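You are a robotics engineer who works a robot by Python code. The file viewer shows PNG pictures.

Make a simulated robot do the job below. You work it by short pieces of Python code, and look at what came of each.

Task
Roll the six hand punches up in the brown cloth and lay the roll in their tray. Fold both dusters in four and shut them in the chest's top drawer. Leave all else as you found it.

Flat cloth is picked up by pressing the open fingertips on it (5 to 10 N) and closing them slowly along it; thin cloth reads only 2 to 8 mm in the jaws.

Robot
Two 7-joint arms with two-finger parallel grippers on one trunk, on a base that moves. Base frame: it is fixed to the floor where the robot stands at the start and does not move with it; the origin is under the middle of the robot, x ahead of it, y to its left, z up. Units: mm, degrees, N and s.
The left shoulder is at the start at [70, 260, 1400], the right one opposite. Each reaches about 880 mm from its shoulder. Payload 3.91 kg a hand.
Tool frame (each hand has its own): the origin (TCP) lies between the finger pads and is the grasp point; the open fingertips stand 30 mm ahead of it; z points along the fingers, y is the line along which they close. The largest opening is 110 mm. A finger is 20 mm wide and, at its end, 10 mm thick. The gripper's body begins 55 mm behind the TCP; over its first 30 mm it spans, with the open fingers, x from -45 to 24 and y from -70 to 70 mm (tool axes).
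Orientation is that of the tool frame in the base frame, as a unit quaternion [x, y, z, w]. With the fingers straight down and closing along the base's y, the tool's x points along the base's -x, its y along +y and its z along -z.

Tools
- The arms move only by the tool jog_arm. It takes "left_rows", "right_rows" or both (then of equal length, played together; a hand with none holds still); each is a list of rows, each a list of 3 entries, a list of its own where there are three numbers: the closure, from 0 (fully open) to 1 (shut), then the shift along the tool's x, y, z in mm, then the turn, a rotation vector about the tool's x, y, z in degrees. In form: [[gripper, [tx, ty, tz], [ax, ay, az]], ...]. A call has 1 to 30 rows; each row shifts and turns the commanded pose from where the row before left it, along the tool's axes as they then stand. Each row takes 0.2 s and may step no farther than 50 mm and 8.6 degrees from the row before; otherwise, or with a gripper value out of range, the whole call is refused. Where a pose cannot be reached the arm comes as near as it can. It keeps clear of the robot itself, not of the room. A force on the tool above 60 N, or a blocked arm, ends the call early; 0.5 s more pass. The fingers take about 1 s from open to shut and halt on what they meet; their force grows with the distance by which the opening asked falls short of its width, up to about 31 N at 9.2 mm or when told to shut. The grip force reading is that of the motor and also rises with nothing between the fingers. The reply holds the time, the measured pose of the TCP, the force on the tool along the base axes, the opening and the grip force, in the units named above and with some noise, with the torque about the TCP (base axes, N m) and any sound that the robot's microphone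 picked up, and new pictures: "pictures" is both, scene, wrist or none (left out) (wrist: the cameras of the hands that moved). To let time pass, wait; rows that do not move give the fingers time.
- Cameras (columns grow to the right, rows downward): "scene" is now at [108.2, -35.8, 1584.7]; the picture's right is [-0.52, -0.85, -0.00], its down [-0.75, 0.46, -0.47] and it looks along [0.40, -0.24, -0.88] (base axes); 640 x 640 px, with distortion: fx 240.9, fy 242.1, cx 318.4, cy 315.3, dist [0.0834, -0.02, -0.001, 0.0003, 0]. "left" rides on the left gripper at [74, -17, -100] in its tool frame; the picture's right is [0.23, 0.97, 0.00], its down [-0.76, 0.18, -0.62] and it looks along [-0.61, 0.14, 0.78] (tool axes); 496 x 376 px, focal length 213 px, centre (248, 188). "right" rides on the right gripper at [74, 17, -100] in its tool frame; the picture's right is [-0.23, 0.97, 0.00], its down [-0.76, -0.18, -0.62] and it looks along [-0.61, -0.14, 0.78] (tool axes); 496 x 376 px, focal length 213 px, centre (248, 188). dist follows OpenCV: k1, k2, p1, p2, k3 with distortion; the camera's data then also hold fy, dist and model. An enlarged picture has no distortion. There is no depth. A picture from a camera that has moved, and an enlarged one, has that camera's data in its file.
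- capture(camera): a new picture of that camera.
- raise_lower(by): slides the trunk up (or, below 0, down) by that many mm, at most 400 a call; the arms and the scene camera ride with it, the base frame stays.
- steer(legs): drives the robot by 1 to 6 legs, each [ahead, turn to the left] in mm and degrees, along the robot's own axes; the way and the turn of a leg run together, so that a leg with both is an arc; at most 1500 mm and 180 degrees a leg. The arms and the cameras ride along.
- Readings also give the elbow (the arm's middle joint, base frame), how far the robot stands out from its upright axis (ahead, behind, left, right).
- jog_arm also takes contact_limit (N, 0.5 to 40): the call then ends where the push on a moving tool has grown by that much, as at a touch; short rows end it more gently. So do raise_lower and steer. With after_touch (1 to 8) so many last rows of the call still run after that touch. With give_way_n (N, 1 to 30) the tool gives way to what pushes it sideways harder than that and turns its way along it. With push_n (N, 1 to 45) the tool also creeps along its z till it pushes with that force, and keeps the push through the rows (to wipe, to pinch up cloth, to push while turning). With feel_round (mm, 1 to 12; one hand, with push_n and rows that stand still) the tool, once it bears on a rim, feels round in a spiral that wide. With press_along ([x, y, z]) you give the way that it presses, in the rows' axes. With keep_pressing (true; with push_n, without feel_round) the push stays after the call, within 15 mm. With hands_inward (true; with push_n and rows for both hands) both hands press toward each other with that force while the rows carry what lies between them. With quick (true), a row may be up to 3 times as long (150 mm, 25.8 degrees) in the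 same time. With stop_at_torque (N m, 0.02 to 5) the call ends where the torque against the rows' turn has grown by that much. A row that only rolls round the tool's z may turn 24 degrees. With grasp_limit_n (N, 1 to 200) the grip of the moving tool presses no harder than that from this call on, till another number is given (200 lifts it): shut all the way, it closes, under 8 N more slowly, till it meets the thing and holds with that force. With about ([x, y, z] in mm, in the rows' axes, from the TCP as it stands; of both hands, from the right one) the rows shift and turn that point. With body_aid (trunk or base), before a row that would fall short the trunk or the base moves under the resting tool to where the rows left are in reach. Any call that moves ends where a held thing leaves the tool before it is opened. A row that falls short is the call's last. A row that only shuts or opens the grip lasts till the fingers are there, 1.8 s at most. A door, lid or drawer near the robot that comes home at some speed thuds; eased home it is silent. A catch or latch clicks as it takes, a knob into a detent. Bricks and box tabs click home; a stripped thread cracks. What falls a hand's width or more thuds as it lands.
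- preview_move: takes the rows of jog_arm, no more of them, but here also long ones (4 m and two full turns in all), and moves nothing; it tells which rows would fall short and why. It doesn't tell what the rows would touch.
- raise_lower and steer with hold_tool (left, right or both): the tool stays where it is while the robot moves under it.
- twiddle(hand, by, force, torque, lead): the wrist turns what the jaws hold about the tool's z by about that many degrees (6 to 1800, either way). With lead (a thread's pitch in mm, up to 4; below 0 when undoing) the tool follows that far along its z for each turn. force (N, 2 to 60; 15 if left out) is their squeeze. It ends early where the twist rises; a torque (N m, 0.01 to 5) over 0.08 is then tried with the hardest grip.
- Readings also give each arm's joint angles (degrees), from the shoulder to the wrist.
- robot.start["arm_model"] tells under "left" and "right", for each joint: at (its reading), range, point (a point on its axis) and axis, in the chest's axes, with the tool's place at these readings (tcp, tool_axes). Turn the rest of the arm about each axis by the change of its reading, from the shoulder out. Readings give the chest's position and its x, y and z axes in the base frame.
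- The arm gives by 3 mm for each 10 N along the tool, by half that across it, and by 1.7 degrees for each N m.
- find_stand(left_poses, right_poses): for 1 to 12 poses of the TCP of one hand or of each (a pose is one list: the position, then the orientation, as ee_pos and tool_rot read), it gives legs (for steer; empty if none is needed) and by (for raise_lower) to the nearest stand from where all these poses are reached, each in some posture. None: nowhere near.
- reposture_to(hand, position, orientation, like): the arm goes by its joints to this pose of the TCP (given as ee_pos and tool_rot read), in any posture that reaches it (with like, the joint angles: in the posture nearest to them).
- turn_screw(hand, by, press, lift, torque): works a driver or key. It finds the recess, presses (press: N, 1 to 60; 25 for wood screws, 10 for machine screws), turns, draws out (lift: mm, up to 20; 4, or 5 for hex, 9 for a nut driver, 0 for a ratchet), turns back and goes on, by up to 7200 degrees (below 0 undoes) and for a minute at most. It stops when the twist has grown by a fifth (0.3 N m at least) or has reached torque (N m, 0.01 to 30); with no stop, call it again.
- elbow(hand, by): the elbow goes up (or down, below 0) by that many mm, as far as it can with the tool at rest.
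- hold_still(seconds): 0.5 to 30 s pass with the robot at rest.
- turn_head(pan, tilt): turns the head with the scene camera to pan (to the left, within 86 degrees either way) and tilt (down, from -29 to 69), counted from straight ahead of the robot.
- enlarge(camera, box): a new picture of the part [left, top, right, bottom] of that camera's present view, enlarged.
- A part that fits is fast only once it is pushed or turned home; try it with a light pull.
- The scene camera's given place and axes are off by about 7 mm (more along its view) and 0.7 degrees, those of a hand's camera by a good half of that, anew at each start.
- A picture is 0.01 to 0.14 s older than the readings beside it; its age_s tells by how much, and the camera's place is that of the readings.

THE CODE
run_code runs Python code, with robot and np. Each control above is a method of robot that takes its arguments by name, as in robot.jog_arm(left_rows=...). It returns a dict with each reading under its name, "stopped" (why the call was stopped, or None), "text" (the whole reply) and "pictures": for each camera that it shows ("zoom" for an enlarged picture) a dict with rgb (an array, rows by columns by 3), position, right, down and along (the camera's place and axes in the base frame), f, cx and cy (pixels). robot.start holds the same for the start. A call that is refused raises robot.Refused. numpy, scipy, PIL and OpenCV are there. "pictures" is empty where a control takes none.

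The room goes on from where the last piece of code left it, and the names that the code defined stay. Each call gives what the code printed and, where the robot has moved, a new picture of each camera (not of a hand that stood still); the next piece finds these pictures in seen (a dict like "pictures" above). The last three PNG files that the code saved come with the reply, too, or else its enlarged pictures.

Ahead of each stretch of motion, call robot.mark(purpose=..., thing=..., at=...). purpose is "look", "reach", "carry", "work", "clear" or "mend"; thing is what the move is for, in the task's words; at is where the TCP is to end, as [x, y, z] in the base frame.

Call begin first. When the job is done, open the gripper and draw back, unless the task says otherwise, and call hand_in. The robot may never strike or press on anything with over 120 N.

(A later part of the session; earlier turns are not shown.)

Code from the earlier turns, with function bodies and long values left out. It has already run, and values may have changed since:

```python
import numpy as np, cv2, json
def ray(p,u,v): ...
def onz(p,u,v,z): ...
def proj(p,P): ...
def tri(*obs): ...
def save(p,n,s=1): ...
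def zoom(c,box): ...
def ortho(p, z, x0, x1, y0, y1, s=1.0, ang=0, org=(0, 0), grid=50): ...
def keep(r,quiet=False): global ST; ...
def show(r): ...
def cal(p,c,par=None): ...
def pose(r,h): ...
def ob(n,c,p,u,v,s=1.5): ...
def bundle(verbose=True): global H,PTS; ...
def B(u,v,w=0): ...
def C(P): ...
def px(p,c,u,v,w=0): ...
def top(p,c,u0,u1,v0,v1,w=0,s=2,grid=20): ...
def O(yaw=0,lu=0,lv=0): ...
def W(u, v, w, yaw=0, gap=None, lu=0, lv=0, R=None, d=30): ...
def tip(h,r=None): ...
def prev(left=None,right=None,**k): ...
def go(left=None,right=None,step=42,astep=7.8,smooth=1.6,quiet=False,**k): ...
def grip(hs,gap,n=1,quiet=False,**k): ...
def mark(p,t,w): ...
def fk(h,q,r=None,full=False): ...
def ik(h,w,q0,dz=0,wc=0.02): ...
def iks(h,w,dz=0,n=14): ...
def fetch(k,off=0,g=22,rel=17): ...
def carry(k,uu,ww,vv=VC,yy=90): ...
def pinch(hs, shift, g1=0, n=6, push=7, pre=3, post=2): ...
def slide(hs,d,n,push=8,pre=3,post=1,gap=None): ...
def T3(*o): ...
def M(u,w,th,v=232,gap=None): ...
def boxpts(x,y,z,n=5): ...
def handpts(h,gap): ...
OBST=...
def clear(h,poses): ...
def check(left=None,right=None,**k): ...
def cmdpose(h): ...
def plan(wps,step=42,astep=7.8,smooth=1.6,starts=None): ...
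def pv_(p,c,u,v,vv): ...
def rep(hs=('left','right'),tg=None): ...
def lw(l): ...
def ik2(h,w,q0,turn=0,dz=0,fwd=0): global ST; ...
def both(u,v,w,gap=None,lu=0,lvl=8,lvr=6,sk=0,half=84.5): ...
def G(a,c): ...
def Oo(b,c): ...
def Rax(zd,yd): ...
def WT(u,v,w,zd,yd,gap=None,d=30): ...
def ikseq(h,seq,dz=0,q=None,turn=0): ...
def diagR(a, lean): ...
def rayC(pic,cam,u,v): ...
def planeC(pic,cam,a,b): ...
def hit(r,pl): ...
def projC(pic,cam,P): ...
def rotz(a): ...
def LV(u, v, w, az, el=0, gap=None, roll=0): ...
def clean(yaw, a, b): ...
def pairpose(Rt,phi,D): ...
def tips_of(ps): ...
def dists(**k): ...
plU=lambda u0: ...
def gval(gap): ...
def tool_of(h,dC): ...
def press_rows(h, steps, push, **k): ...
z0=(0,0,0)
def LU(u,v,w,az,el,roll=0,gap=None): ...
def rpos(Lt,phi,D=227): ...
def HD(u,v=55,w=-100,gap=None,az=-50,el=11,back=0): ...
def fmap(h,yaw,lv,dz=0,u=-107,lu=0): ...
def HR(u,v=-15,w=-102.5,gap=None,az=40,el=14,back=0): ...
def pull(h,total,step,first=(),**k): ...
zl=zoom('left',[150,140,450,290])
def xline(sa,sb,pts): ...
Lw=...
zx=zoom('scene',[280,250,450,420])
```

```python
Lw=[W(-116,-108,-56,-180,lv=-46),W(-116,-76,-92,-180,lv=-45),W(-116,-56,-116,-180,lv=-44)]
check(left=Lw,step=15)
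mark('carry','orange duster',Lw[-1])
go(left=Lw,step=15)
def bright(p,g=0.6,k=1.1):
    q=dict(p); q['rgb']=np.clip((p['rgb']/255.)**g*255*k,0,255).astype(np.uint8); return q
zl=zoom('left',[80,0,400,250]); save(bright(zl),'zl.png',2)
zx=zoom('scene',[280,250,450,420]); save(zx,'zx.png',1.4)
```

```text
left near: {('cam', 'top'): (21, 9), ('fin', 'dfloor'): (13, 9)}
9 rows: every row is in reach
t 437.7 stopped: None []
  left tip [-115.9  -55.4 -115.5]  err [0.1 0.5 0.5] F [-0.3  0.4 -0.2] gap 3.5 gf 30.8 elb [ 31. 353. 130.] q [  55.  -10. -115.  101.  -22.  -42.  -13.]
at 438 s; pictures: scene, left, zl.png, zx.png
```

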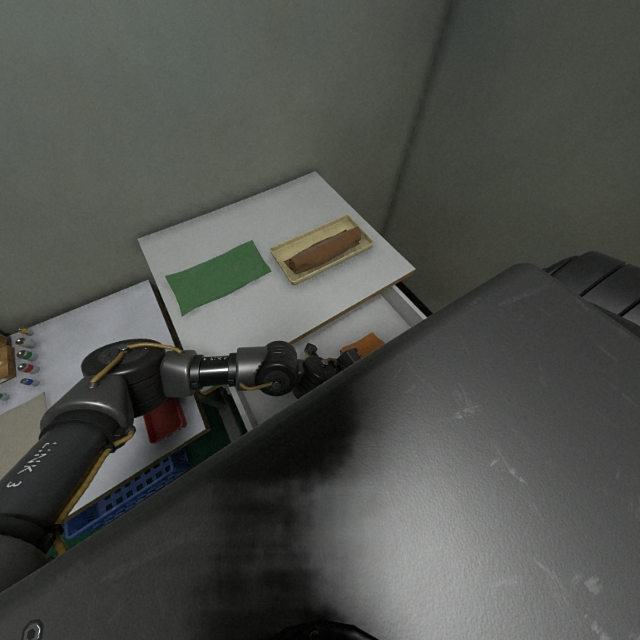

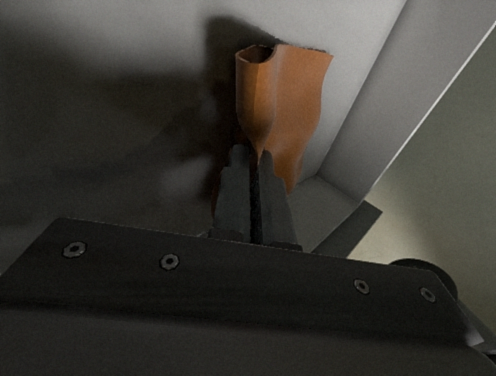

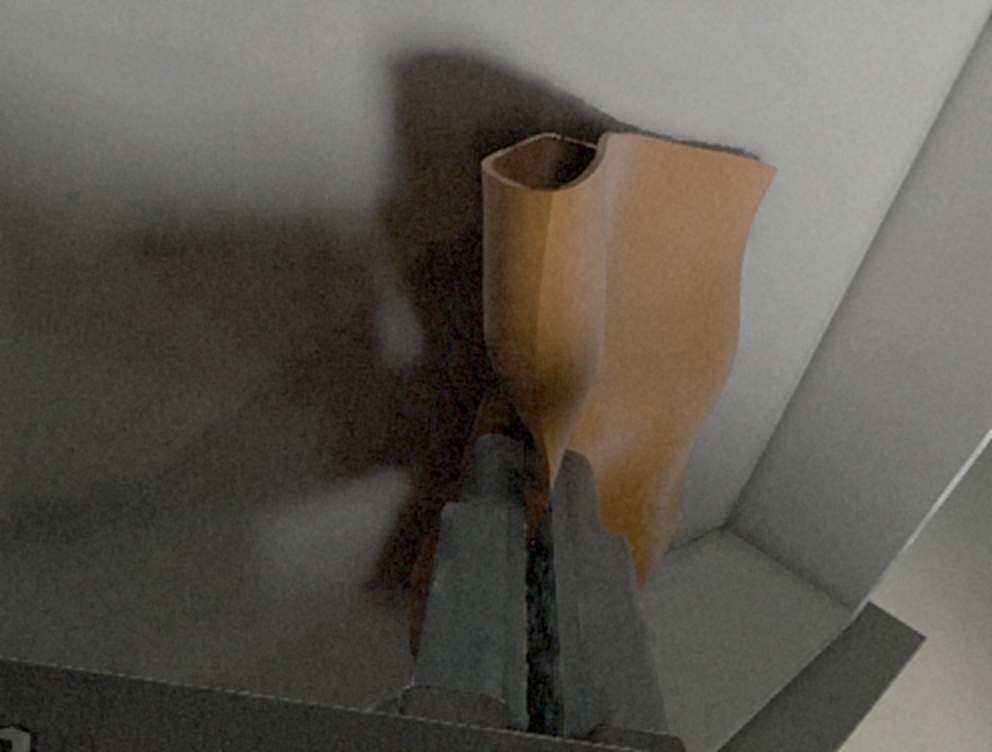

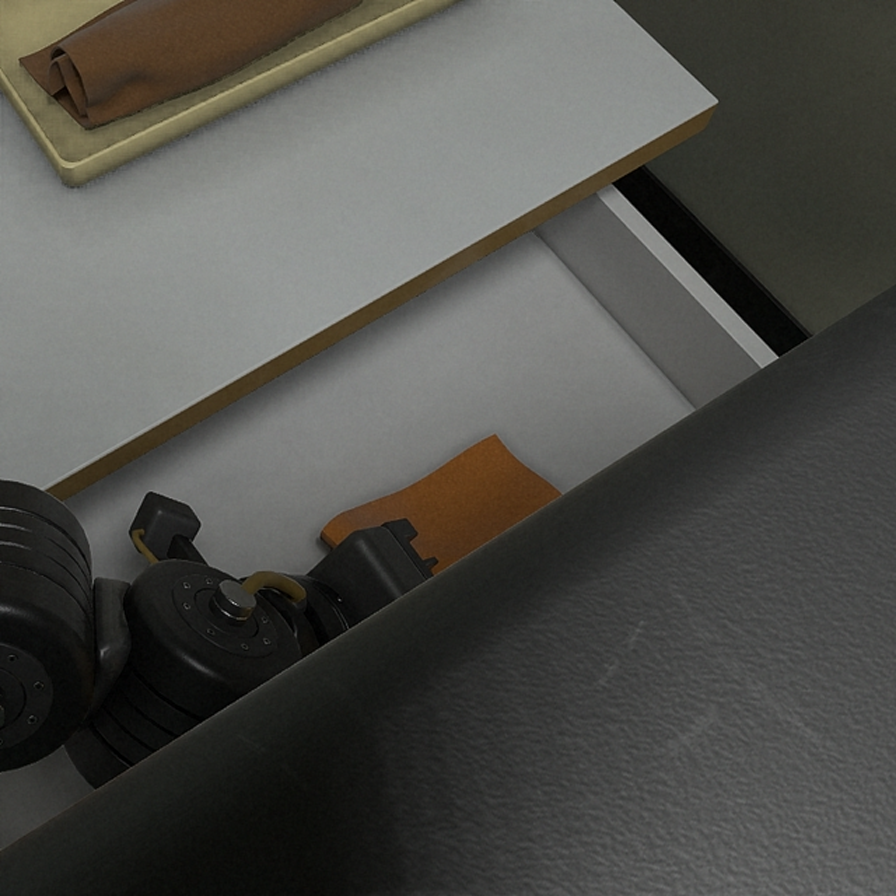

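```python
zf=np.array([0,np.sin(np.radians(44)),np.cos(np.radians(44))]); t=np.array([-116,-56,-116.])
Lw=[W(*(t+zf*2),-180,lv=-44,gap=18),W(*(t+zf*8),-180,lv=-44,gap=20),W(*(t+zf*25+[0,6,-2]),-180,lv=-44,gap=22),W(*(t+zf*52+[0,8,-2]),-180,lv=-44,gap=26),W(-108,10,-10,-180,lv=-34,gap=60)]
mark('clear','orange duster',Lw[-1])
go(left=Lw,step=18)
zl=zoom('left',[150,0,496,262]); save(bright(zl),'zl.png',2)
zx=zoom('scene',[280,250,450,420]); save(zx,'zx.png',1.4)
```

```text
t 440.5 stopped: None []
  left tip [-108.6   10.2  -10.1]  err [-0.7  0.2 -0.1] F [-0.3  0.4 -0.1] gap 60.8 gf 0.1 elb [ 83. 324. 257.] q [  76.  -14. -105.  121.  -58.  -40.   32.]
at 441 s; pictures: scene, left, zl.png, zx.png
```

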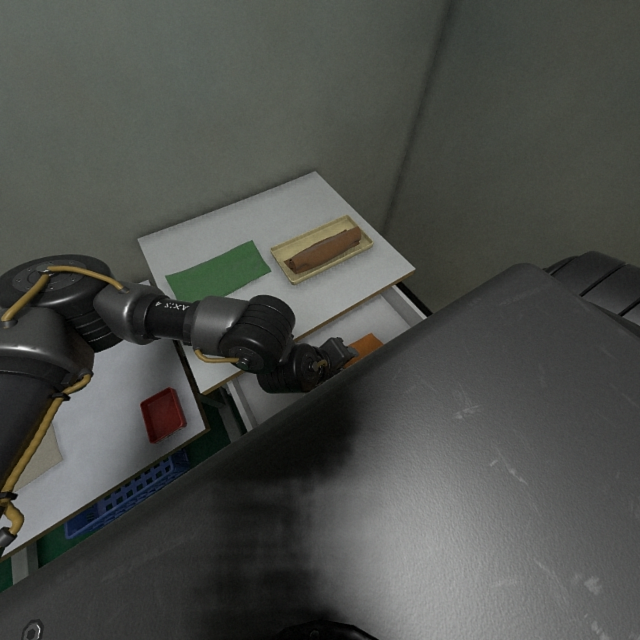

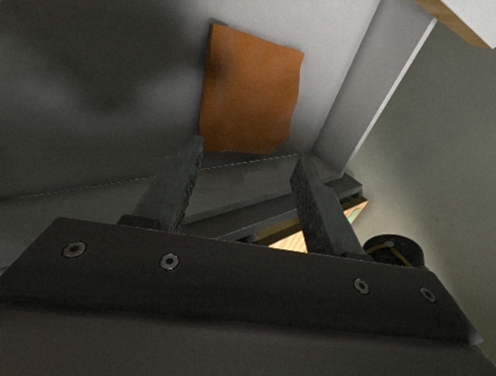

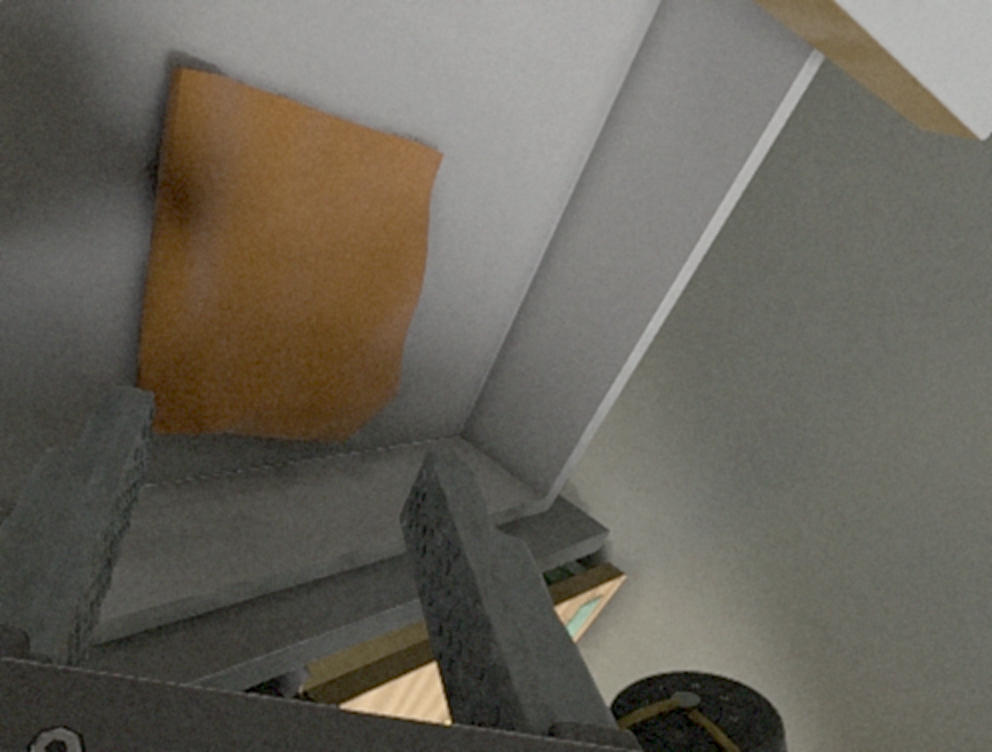

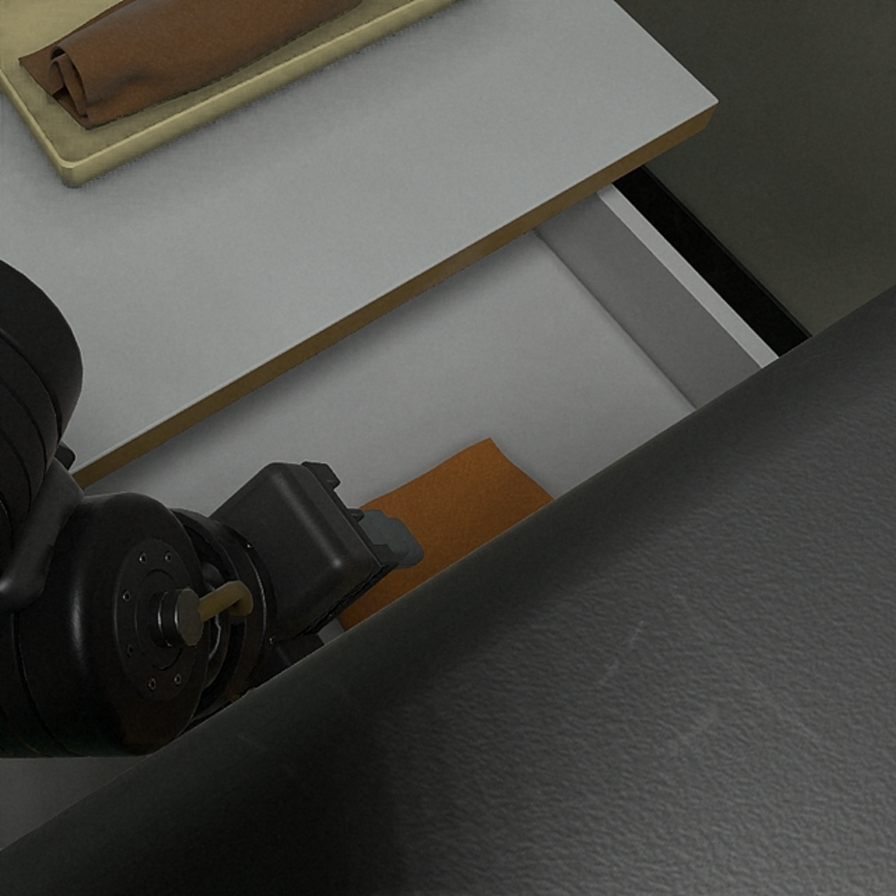

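```python
zlO=zl
for p in [(178,70),(441,154),(398,385),(350,438),(155,432),(420,290)]:
    print(p,[np.round(px(zl,'left',p[0]/2,p[1]/2,w_)[:2],0) for w_ in (-132,-120,-105)])
print(T3(('scene',zx,489/1.4,437/1.4),('left',zl,441/2,154/2)))
zg=zoom('scene',[150,220,290,330]); save(zg,'zg.png',1.4)
Lw=[W(-60,70,75,-180,lv=-24,gap=78),W(100,130,95,-180,lv=-8,gap=78),W(272,156,70,-179,gap=78)]
check(left=Lw)
```

```text
(178, 70) [array([-47., -12.]), array([-47.,  -6.]), array([-46.,   1.])]
(441, 154) [array([ -53., -139.]), array([ -52., -126.]), array([ -51., -109.])]
(398, 385) [array([-163., -166.]), array([-156., -152.]), array([-148., -133.])]
(350, 438) [array([-195., -142.]), array([-186., -129.]), array([-175., -113.])]
(155, 432) [array([-177.,  -19.]), array([-169.,  -13.]), array([-160.,   -5.])]
(420, 290) [array([-111., -156.]), array([-107., -142.]), array([-101., -125.])]
(array([ -51.9, -140.4, -132.1]), [1.7, 1.7])
  left near: {}
13 rows: every row is in reach
at 441 s; pictures: scene, zg.png
```

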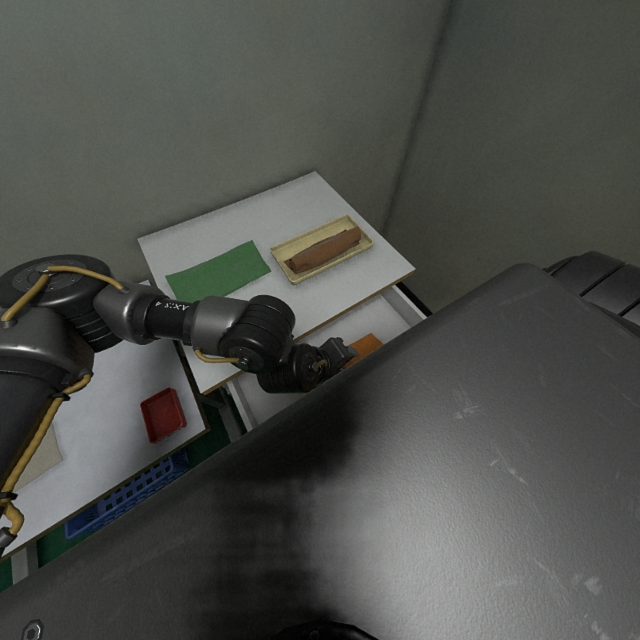

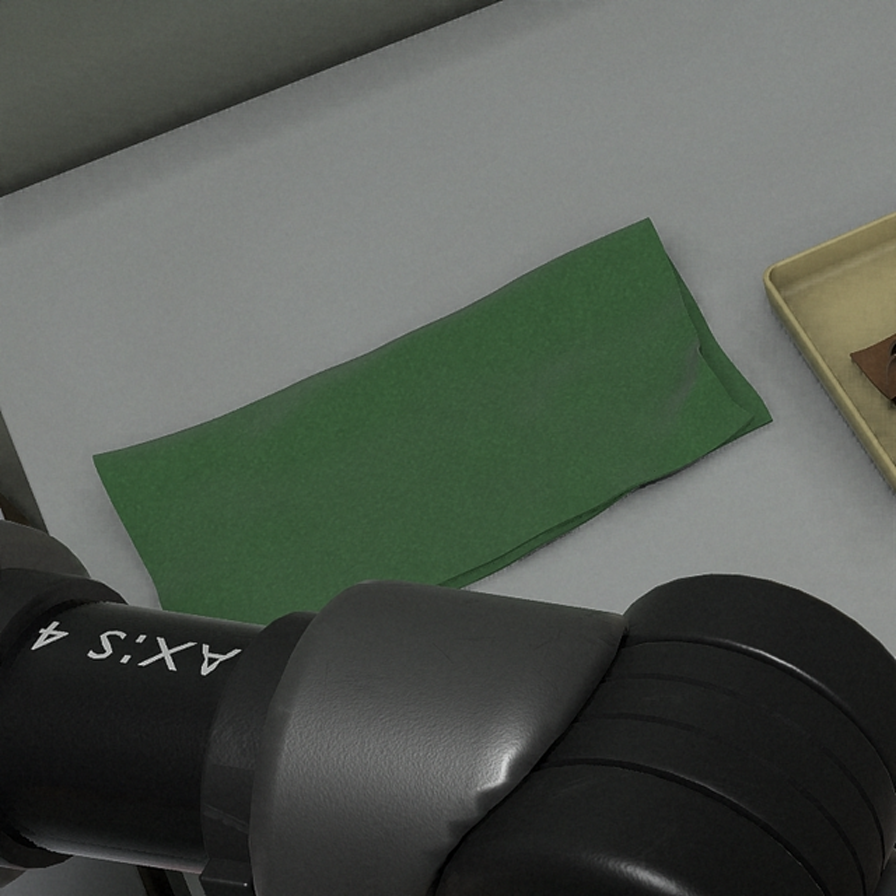

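```python
mark('reach','green duster',W(280,158,-2,-179))
go(left=Lw)
zg=zoom('scene',[150,220,290,330]); save(zg,'zg.png',1.4)
zl=zoom('left',[50,0,450,250]); save(zl,'zl.png',2)
```

```text
t 443.6 stopped: None []
  left tip [272.7 155.5  68.1]  err [ 0.8 -0.3 -1.9] F [-0.5  0.  -0.4] gap 78.0 gf 0.1 elb [ 88. 317. 407.] q [ 102.  -16. -122.   48.  -69.   32.  -22.]
at 444 s; pictures: scene, left, zg.png, zl.png
```

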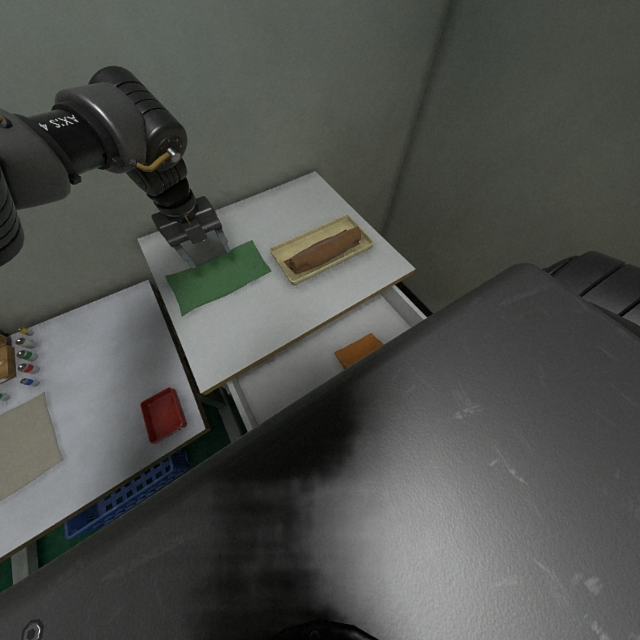

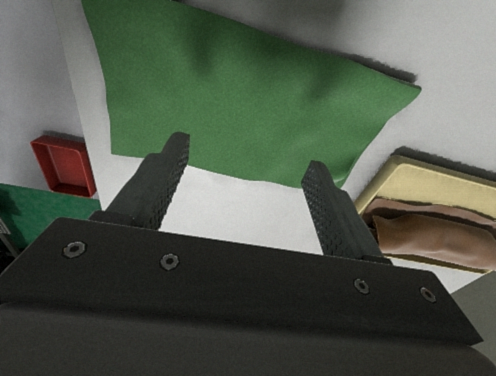

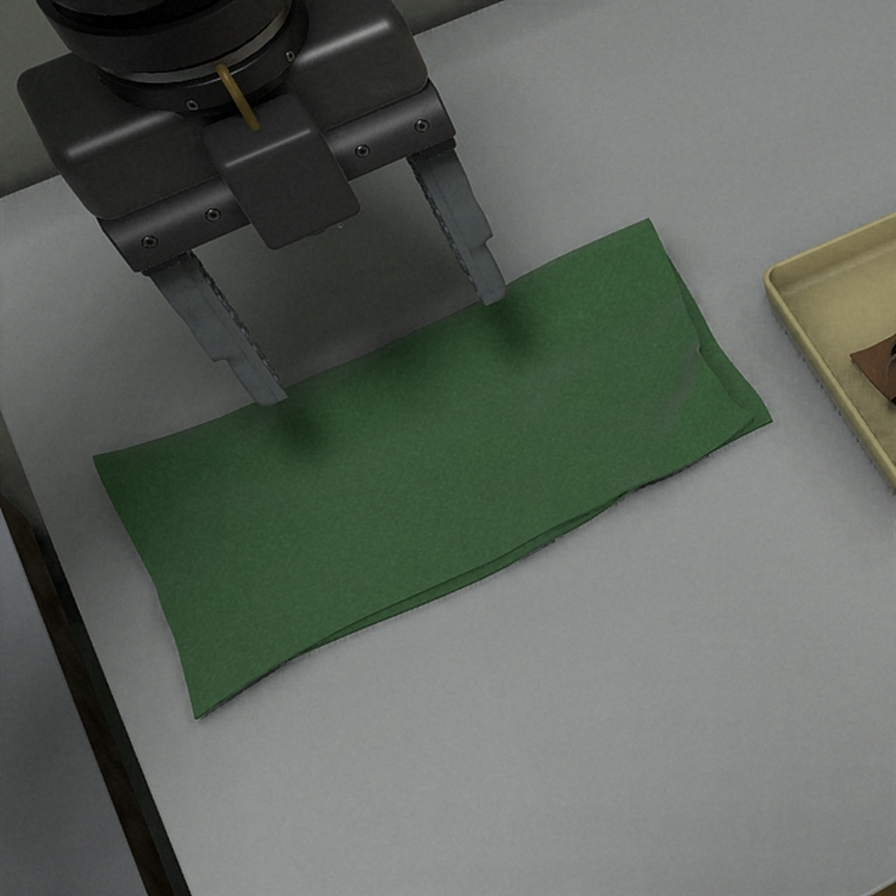

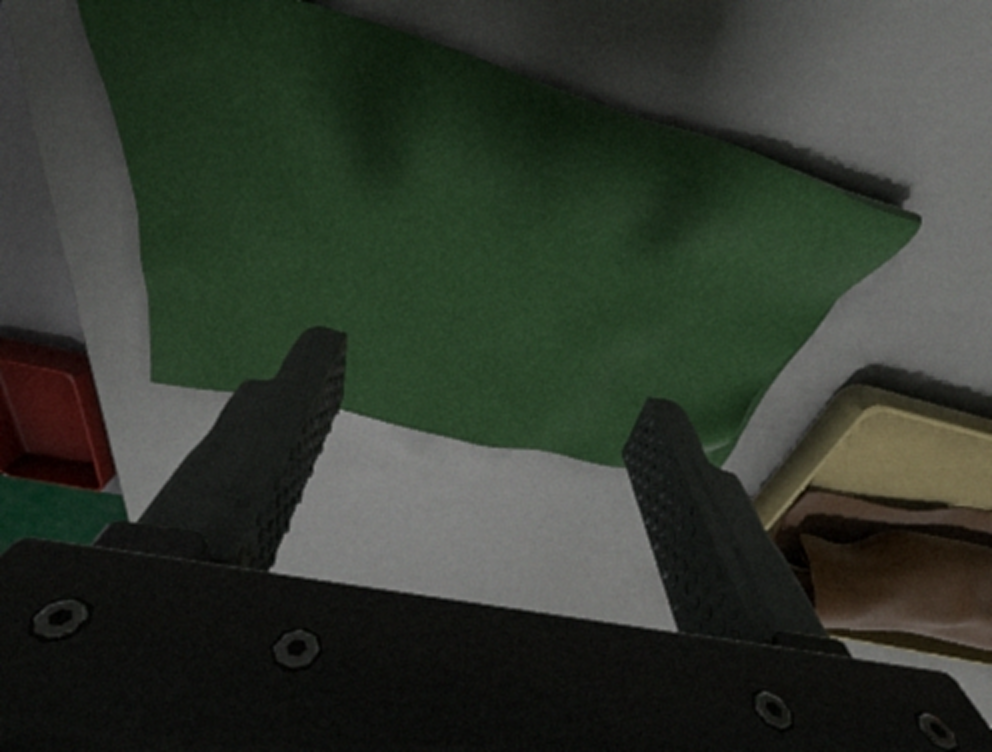

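```python
a=T3(('scene',zg,650/1.4,218/1.4),('left',zl,921/2,218/2)); b=T3(('scene',zg,196/1.4,718/1.4),('left',zl,151/2,381/2)); print(a,b)
c=np.array(px(zg,'scene',93/1.4,456/1.4,a[0][2])); d_=np.array(px(zg,'scene',772/1.4,421/1.4,-1.5)); e_=np.array(px(zg,'scene',755/1.4,418/1.4,3)); print(c.round(),d_.round(),e_.round())
P=np.array([a[0],b[0],c,d_]); print(P.mean(0))
ax=(P[0]+P[3]-P[1]-P[2]); print(np.degrees(np.arctan2(ax[0],-ax[1])))
```

```text
(array([335.7,  30.2,  10.6]), [0.6, 0.6]) (array([204.9, 284.6,  -0. ]), [0.2, 0.2])
[340. 279.  11.] [214.  34.  -2.] [215.  40.   3.]
[273.5 156.9   4.9]
0.5405806379277698
at 444 s; pictures: none, as the robot has not moved
```

```python
Lw=[W(276,158,14,-179.5,gap=78),W(276,158,-3,-179.5,gap=78)]
mark('reach','green duster',Lw[-1])
go(left=Lw[:1],step=30,quiet=True); go(left=Lw[1:],step=7)
mark('work','green duster',Lw[-1])
steps=[(78,z0)]*3+[(g,z0) for g in (68,58,48,38,28,18,9,0)]+[(0,z0)]*2
r=press_rows('left',steps,10)
zg=zoom('scene',[150,210,290,330]); save(zg,'zg.png',1.4)
```

```text
t 446.1 stopped: None []
  left tip [276.3 157.8  -2.4]  err [ 0.2 -0.3  0.6] F [-0.4  0.4  2.4] gap 78.0 gf 0.0 elb [ 89. 307. 356.] q [  94.  -18. -126.   44.  -65.   29.  -23.]
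t 450.0 stopped: None []
  left tip [275.9 158.1  -1.6]  F [-1.5 -0.3 11.4] gap 6.2 gf 17.1 elb [ 88. 306. 356.] q [  94.  -18. -127.   43.  -65.   29.  -23.]
at 450 s; pictures: scene, left, zg.png
```

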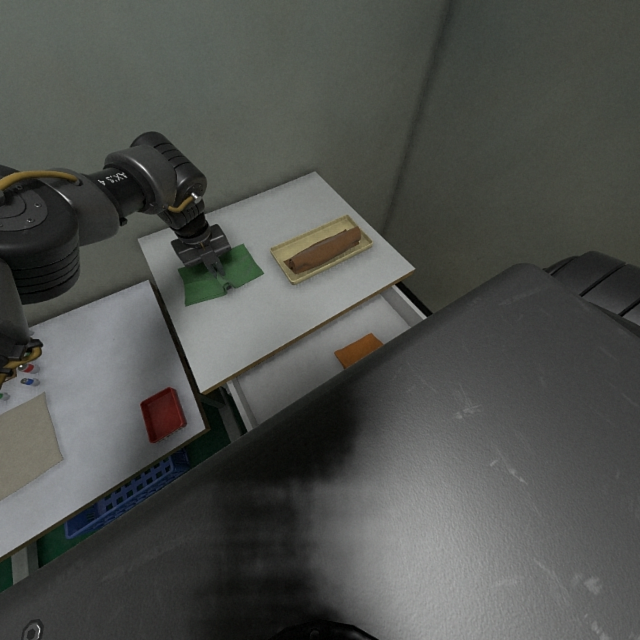

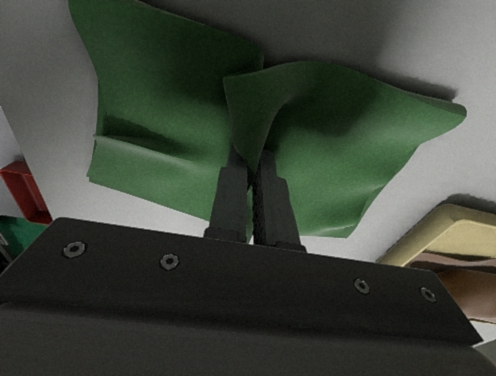

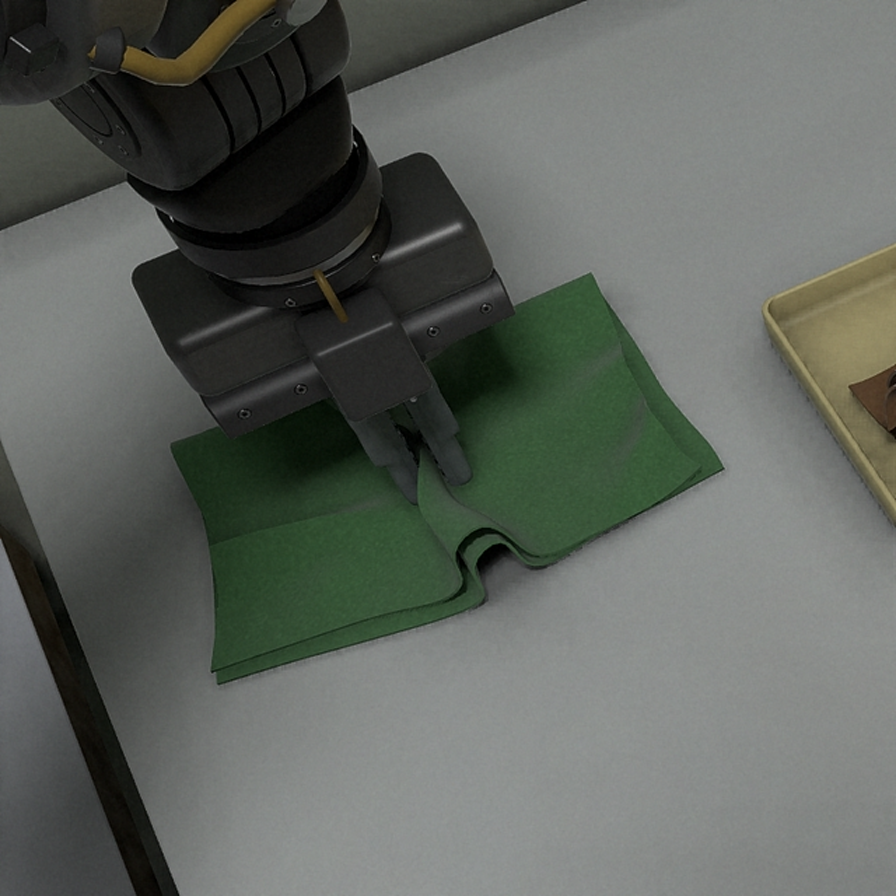

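```python
mark('carry','green duster',W(-116,98,-116,-180))
go(left=[W(276,158,4,-179.5),W(276,158,10,-179.5),W(276,158,45,-180),W(268,158,112,-180),W(200,158,128,-180,lv=-3),W(110,150,128,-180,lv=-8)],step=22)
zs=zoom('scene',[140,220,320,400]); save(zs,'zs.png',1.4)
zr=zoom('right',[340,0,496,150]); save(zr,'zr.png',2)
```

```text
t 453.4 stopped: None []
  left tip [110.8 149.8 127.7]  err [ 1.  -0.2 -0.3] F [ 0.1  0.  -0.1] gap 3.1 gf 30.6 elb [ 99. 426. 461.] q [ 108.    2. -100.  103.  -69.   14.   14.]
at 454 s; pictures: scene, left, zs.png, zr.png
```

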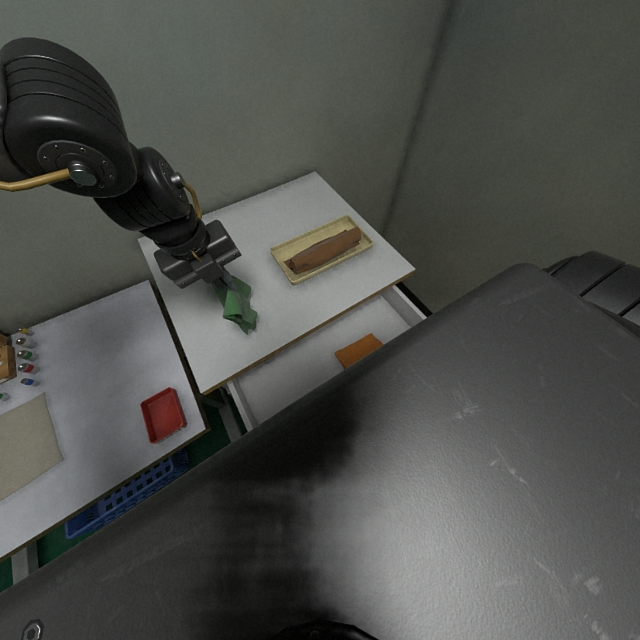

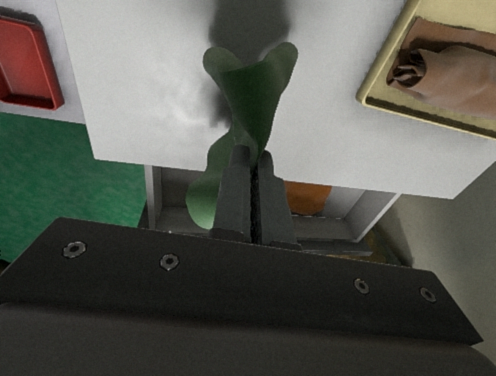

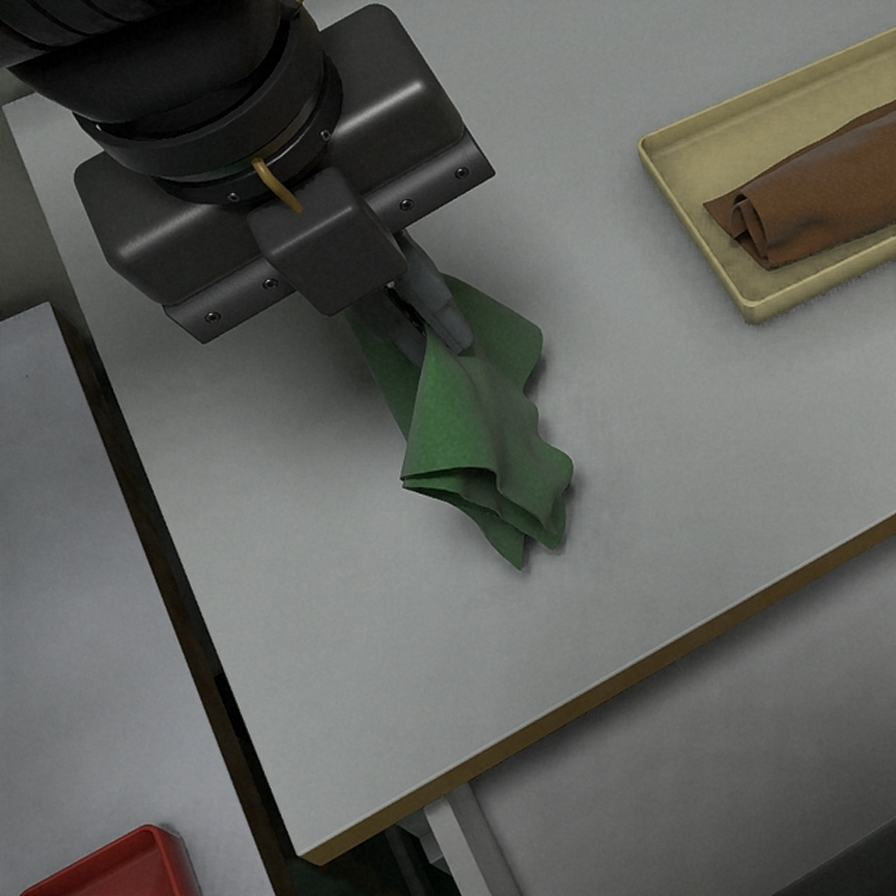

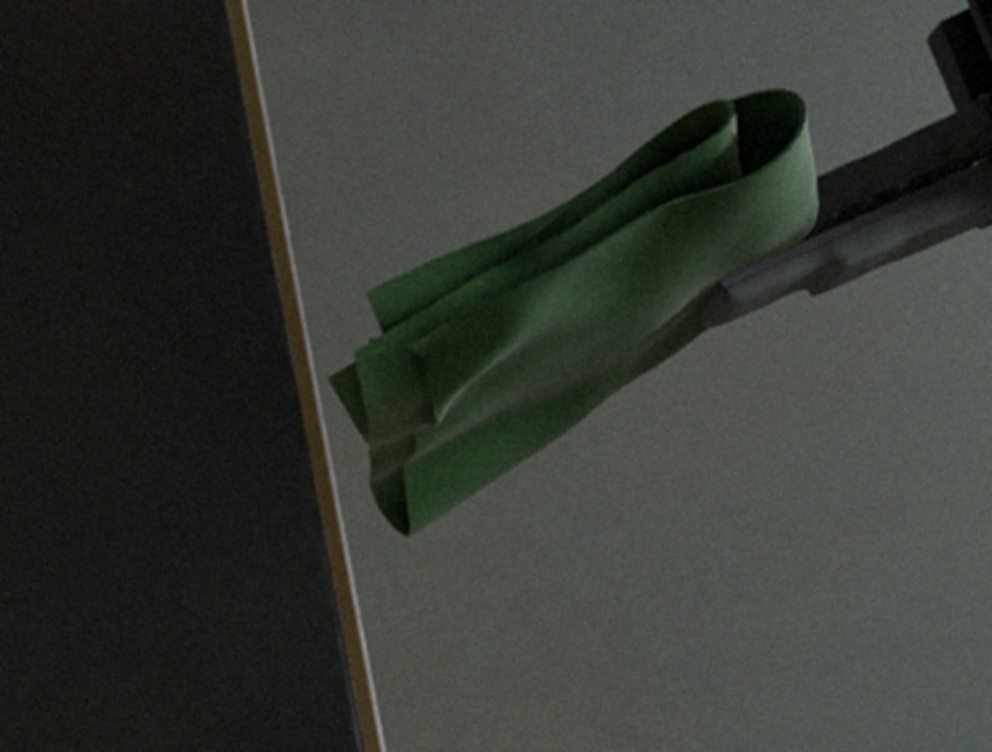

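```python
Lw=[W(-10,120,130,-180,lv=-20),W(-100,75,108,-180,lv=-36),W(-118,42,20,-180,lv=-44),W(-118,44,-38,-180,lv=-45),W(-118,66,-55,-180,lv=-45),W(-118,92,-92,-180,lv=-42),W(-118,106,-116,-180,lv=-40)]
check(left=Lw,step=26,astep=6)
```

```text
left near: {('cam', 'top'): (23, 19), ('fin', 'dfloor'): (14, 20), ('body', 'dL'): (8, 20), ('wrist', 'dL'): (29, 20)}
20 rows: every row is in reach
at 454 s; pictures: scene
```

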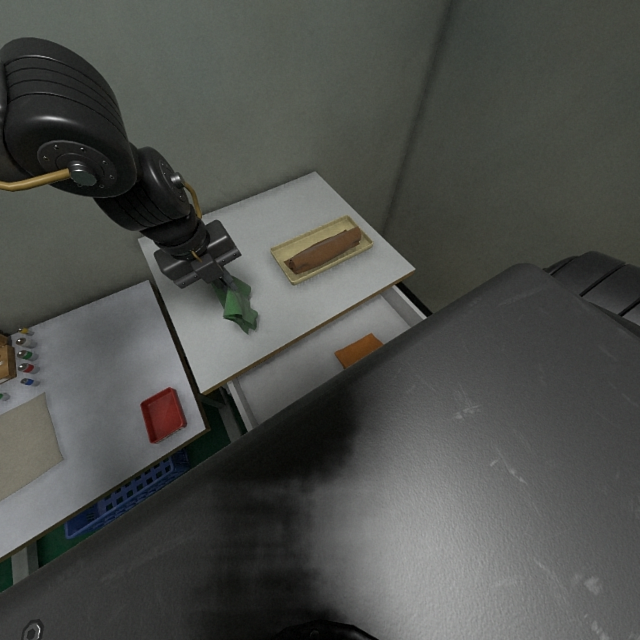

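```python
Lw=[W(-10,120,130,-180,lv=-20),W(-100,75,108,-180,lv=-36),W(-118,40,20,-180,lv=-44),W(-118,38,-38,-180,lv=-45),W(-118,60,-55,-180,lv=-45),W(-118,86,-92,-180,lv=-42),W(-118,100,-117,-180,lv=-39)]
check(left=Lw,step=26,astep=6)
go(left=Lw[:4],step=27,astep=6,quiet=True)
go(left=Lw[4:],step=14)
zl=zoom('left',[80,0,400,250]); save(bright(zl),'zl.png',2)
zx=zoom('scene',[220,290,400,450]); save(zx,'zx.png',1.4)
```

```text
left near: {('cam', 'top'): (23, 19), ('fin', 'dfloor'): (13, 21), ('body', 'dL'): (14, 21)}
21 rows: every row is in reach
t 460.2 stopped: None []
  left tip [-117.6   99.7 -117. ]  err [ 0.4 -0.1 -0.1] F [-0.3  0.3  0. ] gap 3.1 gf 30.5 elb [ 14. 510.  98.] q [  49.   14. -108.  122.  -30.  -49.  -22.]
at 460 s; pictures: scene, left, zl.png, zx.png
```

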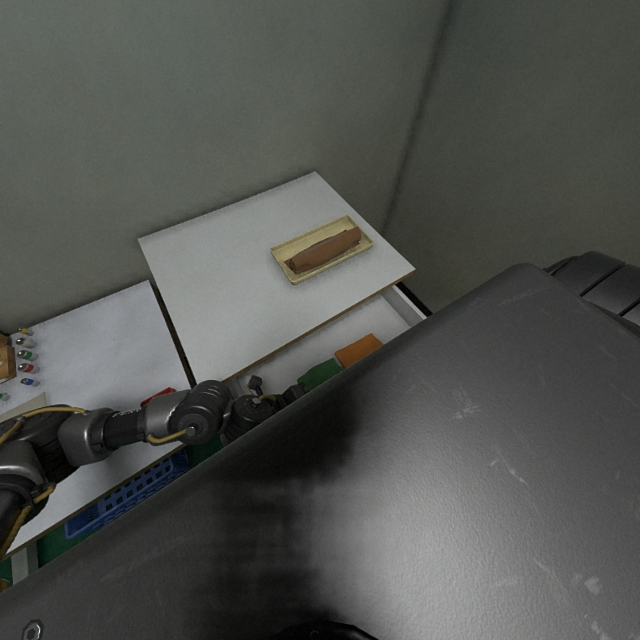

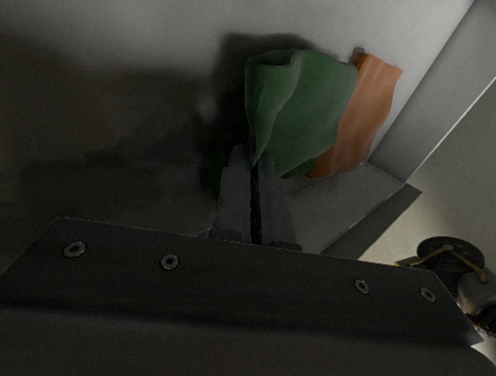

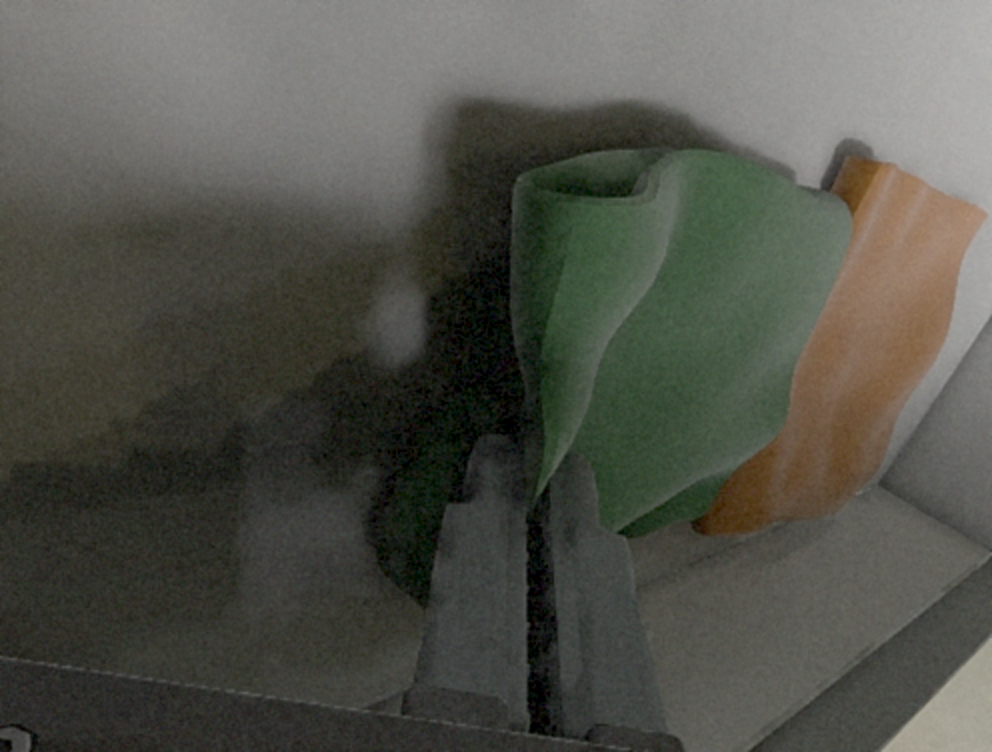

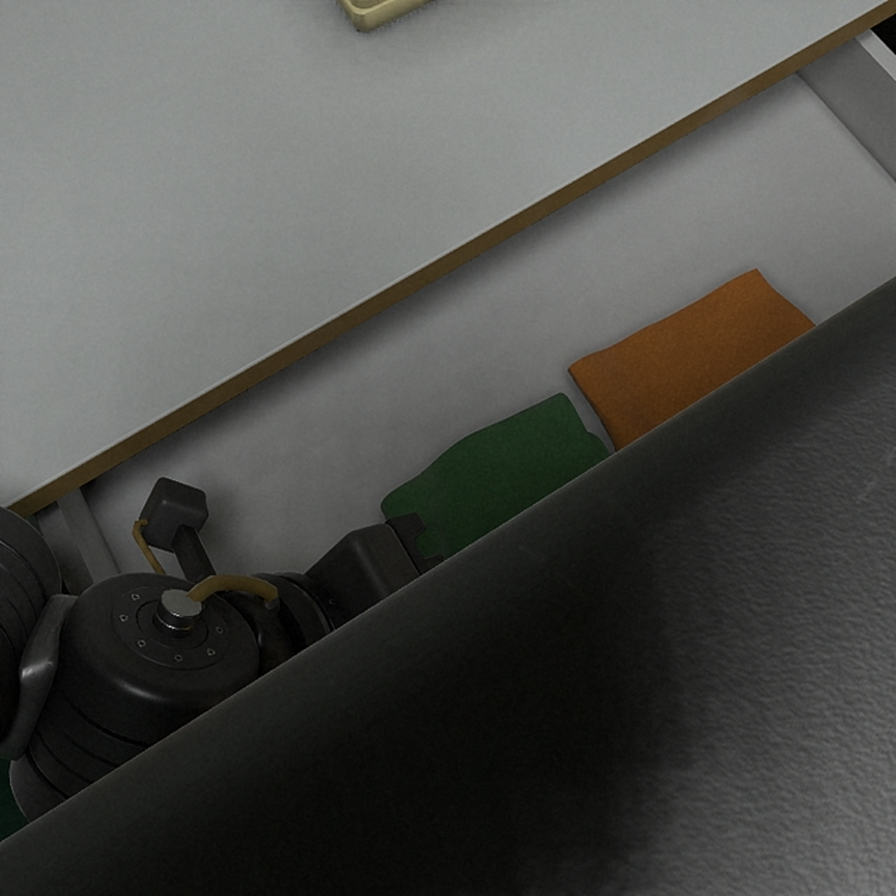

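```python
zf=np.array([0,np.sin(np.radians(39)),np.cos(np.radians(39))]); t=np.array([-118,100,-117.])
Lw=[W(*(t+zf*2),-180,lv=-39,gap=18),W(*(t+zf*8),-180,lv=-39,gap=20),W(*(t+zf*25+[0,4,-1]),-180,lv=-39,gap=22),W(*(t+zf*52+[0,5,0]),-180,lv=-37,gap=26),W(-105,150,-15,-180,lv=-22,gap=70)]
check(left=Lw,step=18)
mark('clear','green duster',Lw[-1])
go(left=Lw,step=18)
zl=zoom('left',[150,0,496,262]); save(bright(zl),'zl.png',2)
zx=zoom('scene',[240,290,400,450]); save(bright(zx,0.75,1.1),'zx.png',1.4)
```

```text
left near: {('fin', 'dfloor'): (12, 1), ('body', 'dL'): (12, 3), ('cam', 'top'): (21, 5)}
9 rows: every row is in reach
t 462.4 stopped: None []
  left tip [-105.2  149.9  -14.9]  err [-0.2 -0.2  0.2] F [-0.1  0.4  0.1] gap 69.8 gf 0.0 elb [104. 360. 318.] q [  87.   -8. -112.  139.  -63.  -36.   50.]
at 462 s; pictures: scene, left, zl.png, zx.png
```

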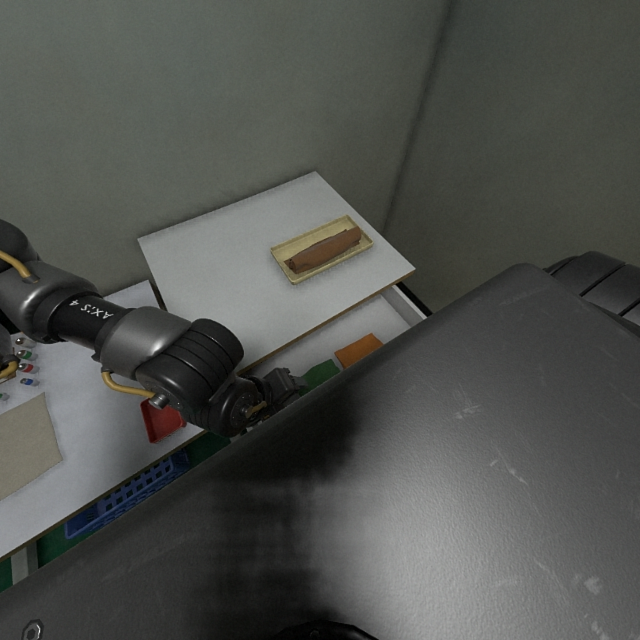

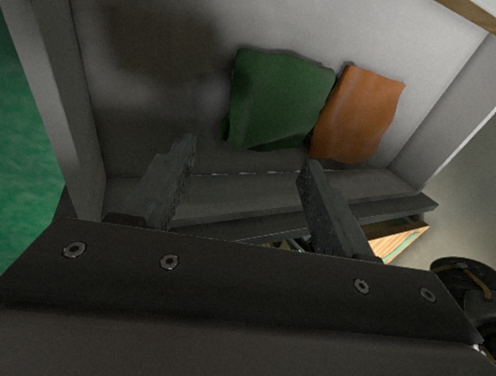

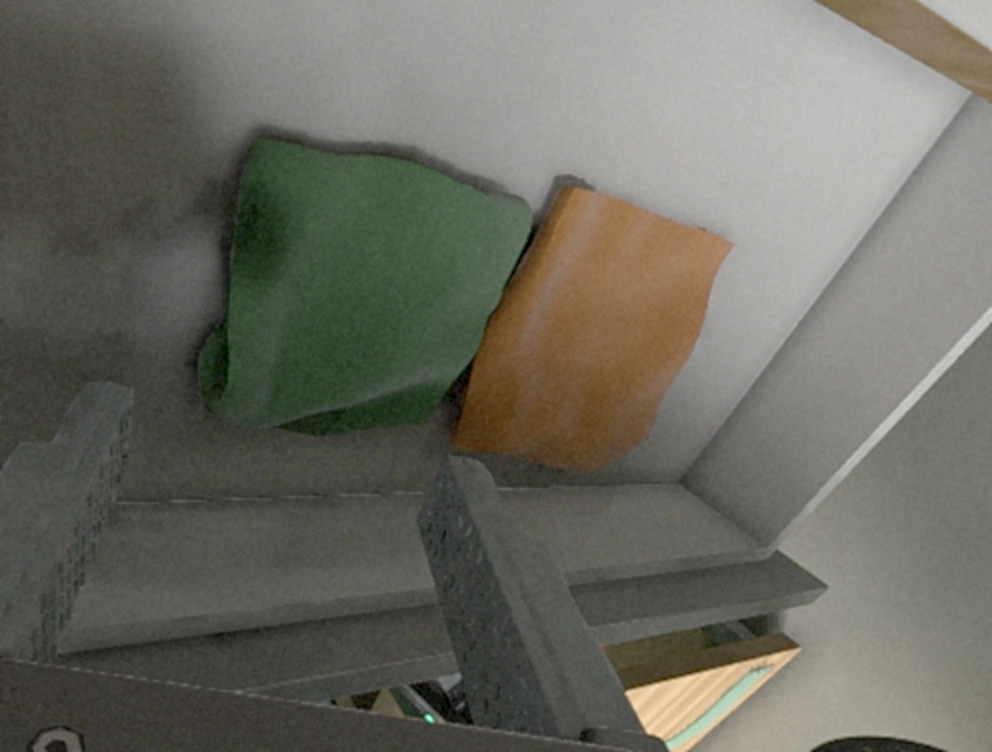

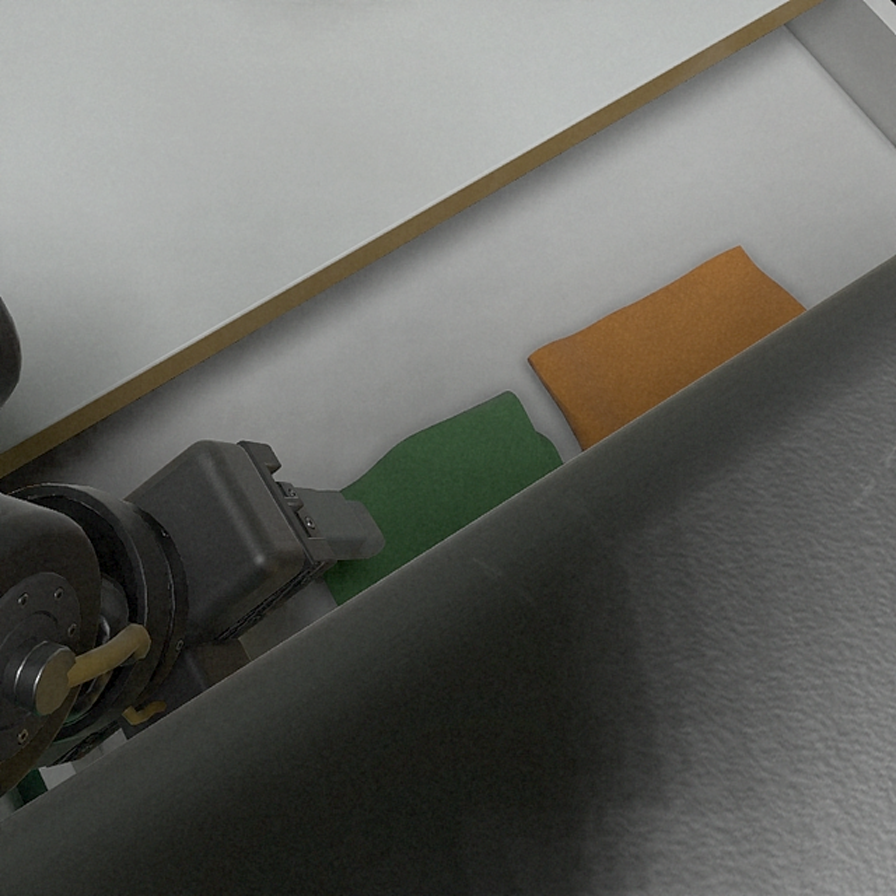

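```python
zl3=zoom('left',[205,35,365,165]); save(bright(zl3,0.5,1.35),'zl3.png',2)
print('green NE',T3(('scene',zx,510/1.4,392/1.4),('left',zl,527/2,203/2)))
print('orange NW',T3(('scene',zx,528/1.4,358/1.4),('left',zl,568/2,187/2)))
print('orange NE',T3(('scene',zx,739/1.4,246/1.4),('left',zl,733/2,244/2)))
print('orange SW',T3(('left',zlO,155/2,432/2),('left',zl,453/2,447/2)))
print('orange SE',T3(('left',zlO,350/2,438/2),('left',zl,600/2,471/2)))
print('orange SE2',T3(('left',zlO,398/2,385/2),('left',zl,648/2,437/2)))
for p in [(255,138),(385,157),(527,203),(485,340),(440,390),(428,420),(320,434),(255,428),(215,412),(198,365),(228,310)]:
    print(p,[np.round(px(zl,'left',p[0]/2,p[1]/2,w_)[:2],0) for w_ in (-132,-118,-104)])
```

```text
green NE (array([ -55.2,    8.9, -126.1]), [1.1, 1.1])
orange NW (array([ -46. ,   -8.5, -125.7]), [1.7, 1.7])
orange NE (array([ -52.6, -140.7, -133. ]), [1.2, 1.2])
orange SW (array([-178.6,  -20.6, -135.1]), [0.5, 0.5])
orange SE (array([-183. , -124.4, -115.9]), [0.2, 0.2])
orange SE2 (array([-158.4, -152.5, -119.7]), [1.9, 1.9])
(255, 138) [array([-56., 128.]), array([-55., 133.]), array([-54., 138.])]
(385, 157) [array([-53.,  77.]), array([-52.,  86.]), array([-51.,  94.])]
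(527, 203) [array([-57.,   4.]), array([-55.,  17.]), array([-54.,  30.])]
(485, 340) [array([-116.,   -6.]), array([-111.,    8.]), array([-105.,   21.])]
(440, 390) [array([-143.,    8.]), array([-136.,   21.]), array([-129.,   34.])]
(428, 420) [array([-160.,    8.]), array([-152.,   20.]), array([-144.,   33.])]
(320, 434) [array([-169.,   69.]), array([-161.,   78.]), array([-152.,   87.])]
(255, 428) [array([-166.,  103.]), array([-158.,  110.]), array([-150.,  117.])]
(215, 412) [array([-159.,  124.]), array([-151.,  129.]), array([-143.,  135.])]
(198, 365) [array([-137.,  135.]), array([-131.,  140.]), array([-125.,  145.])]
(228, 310) [array([-114.,  126.]), array([-109.,  132.]), array([-104.,  137.])]
at 462 s; pictures: zl3.png
```

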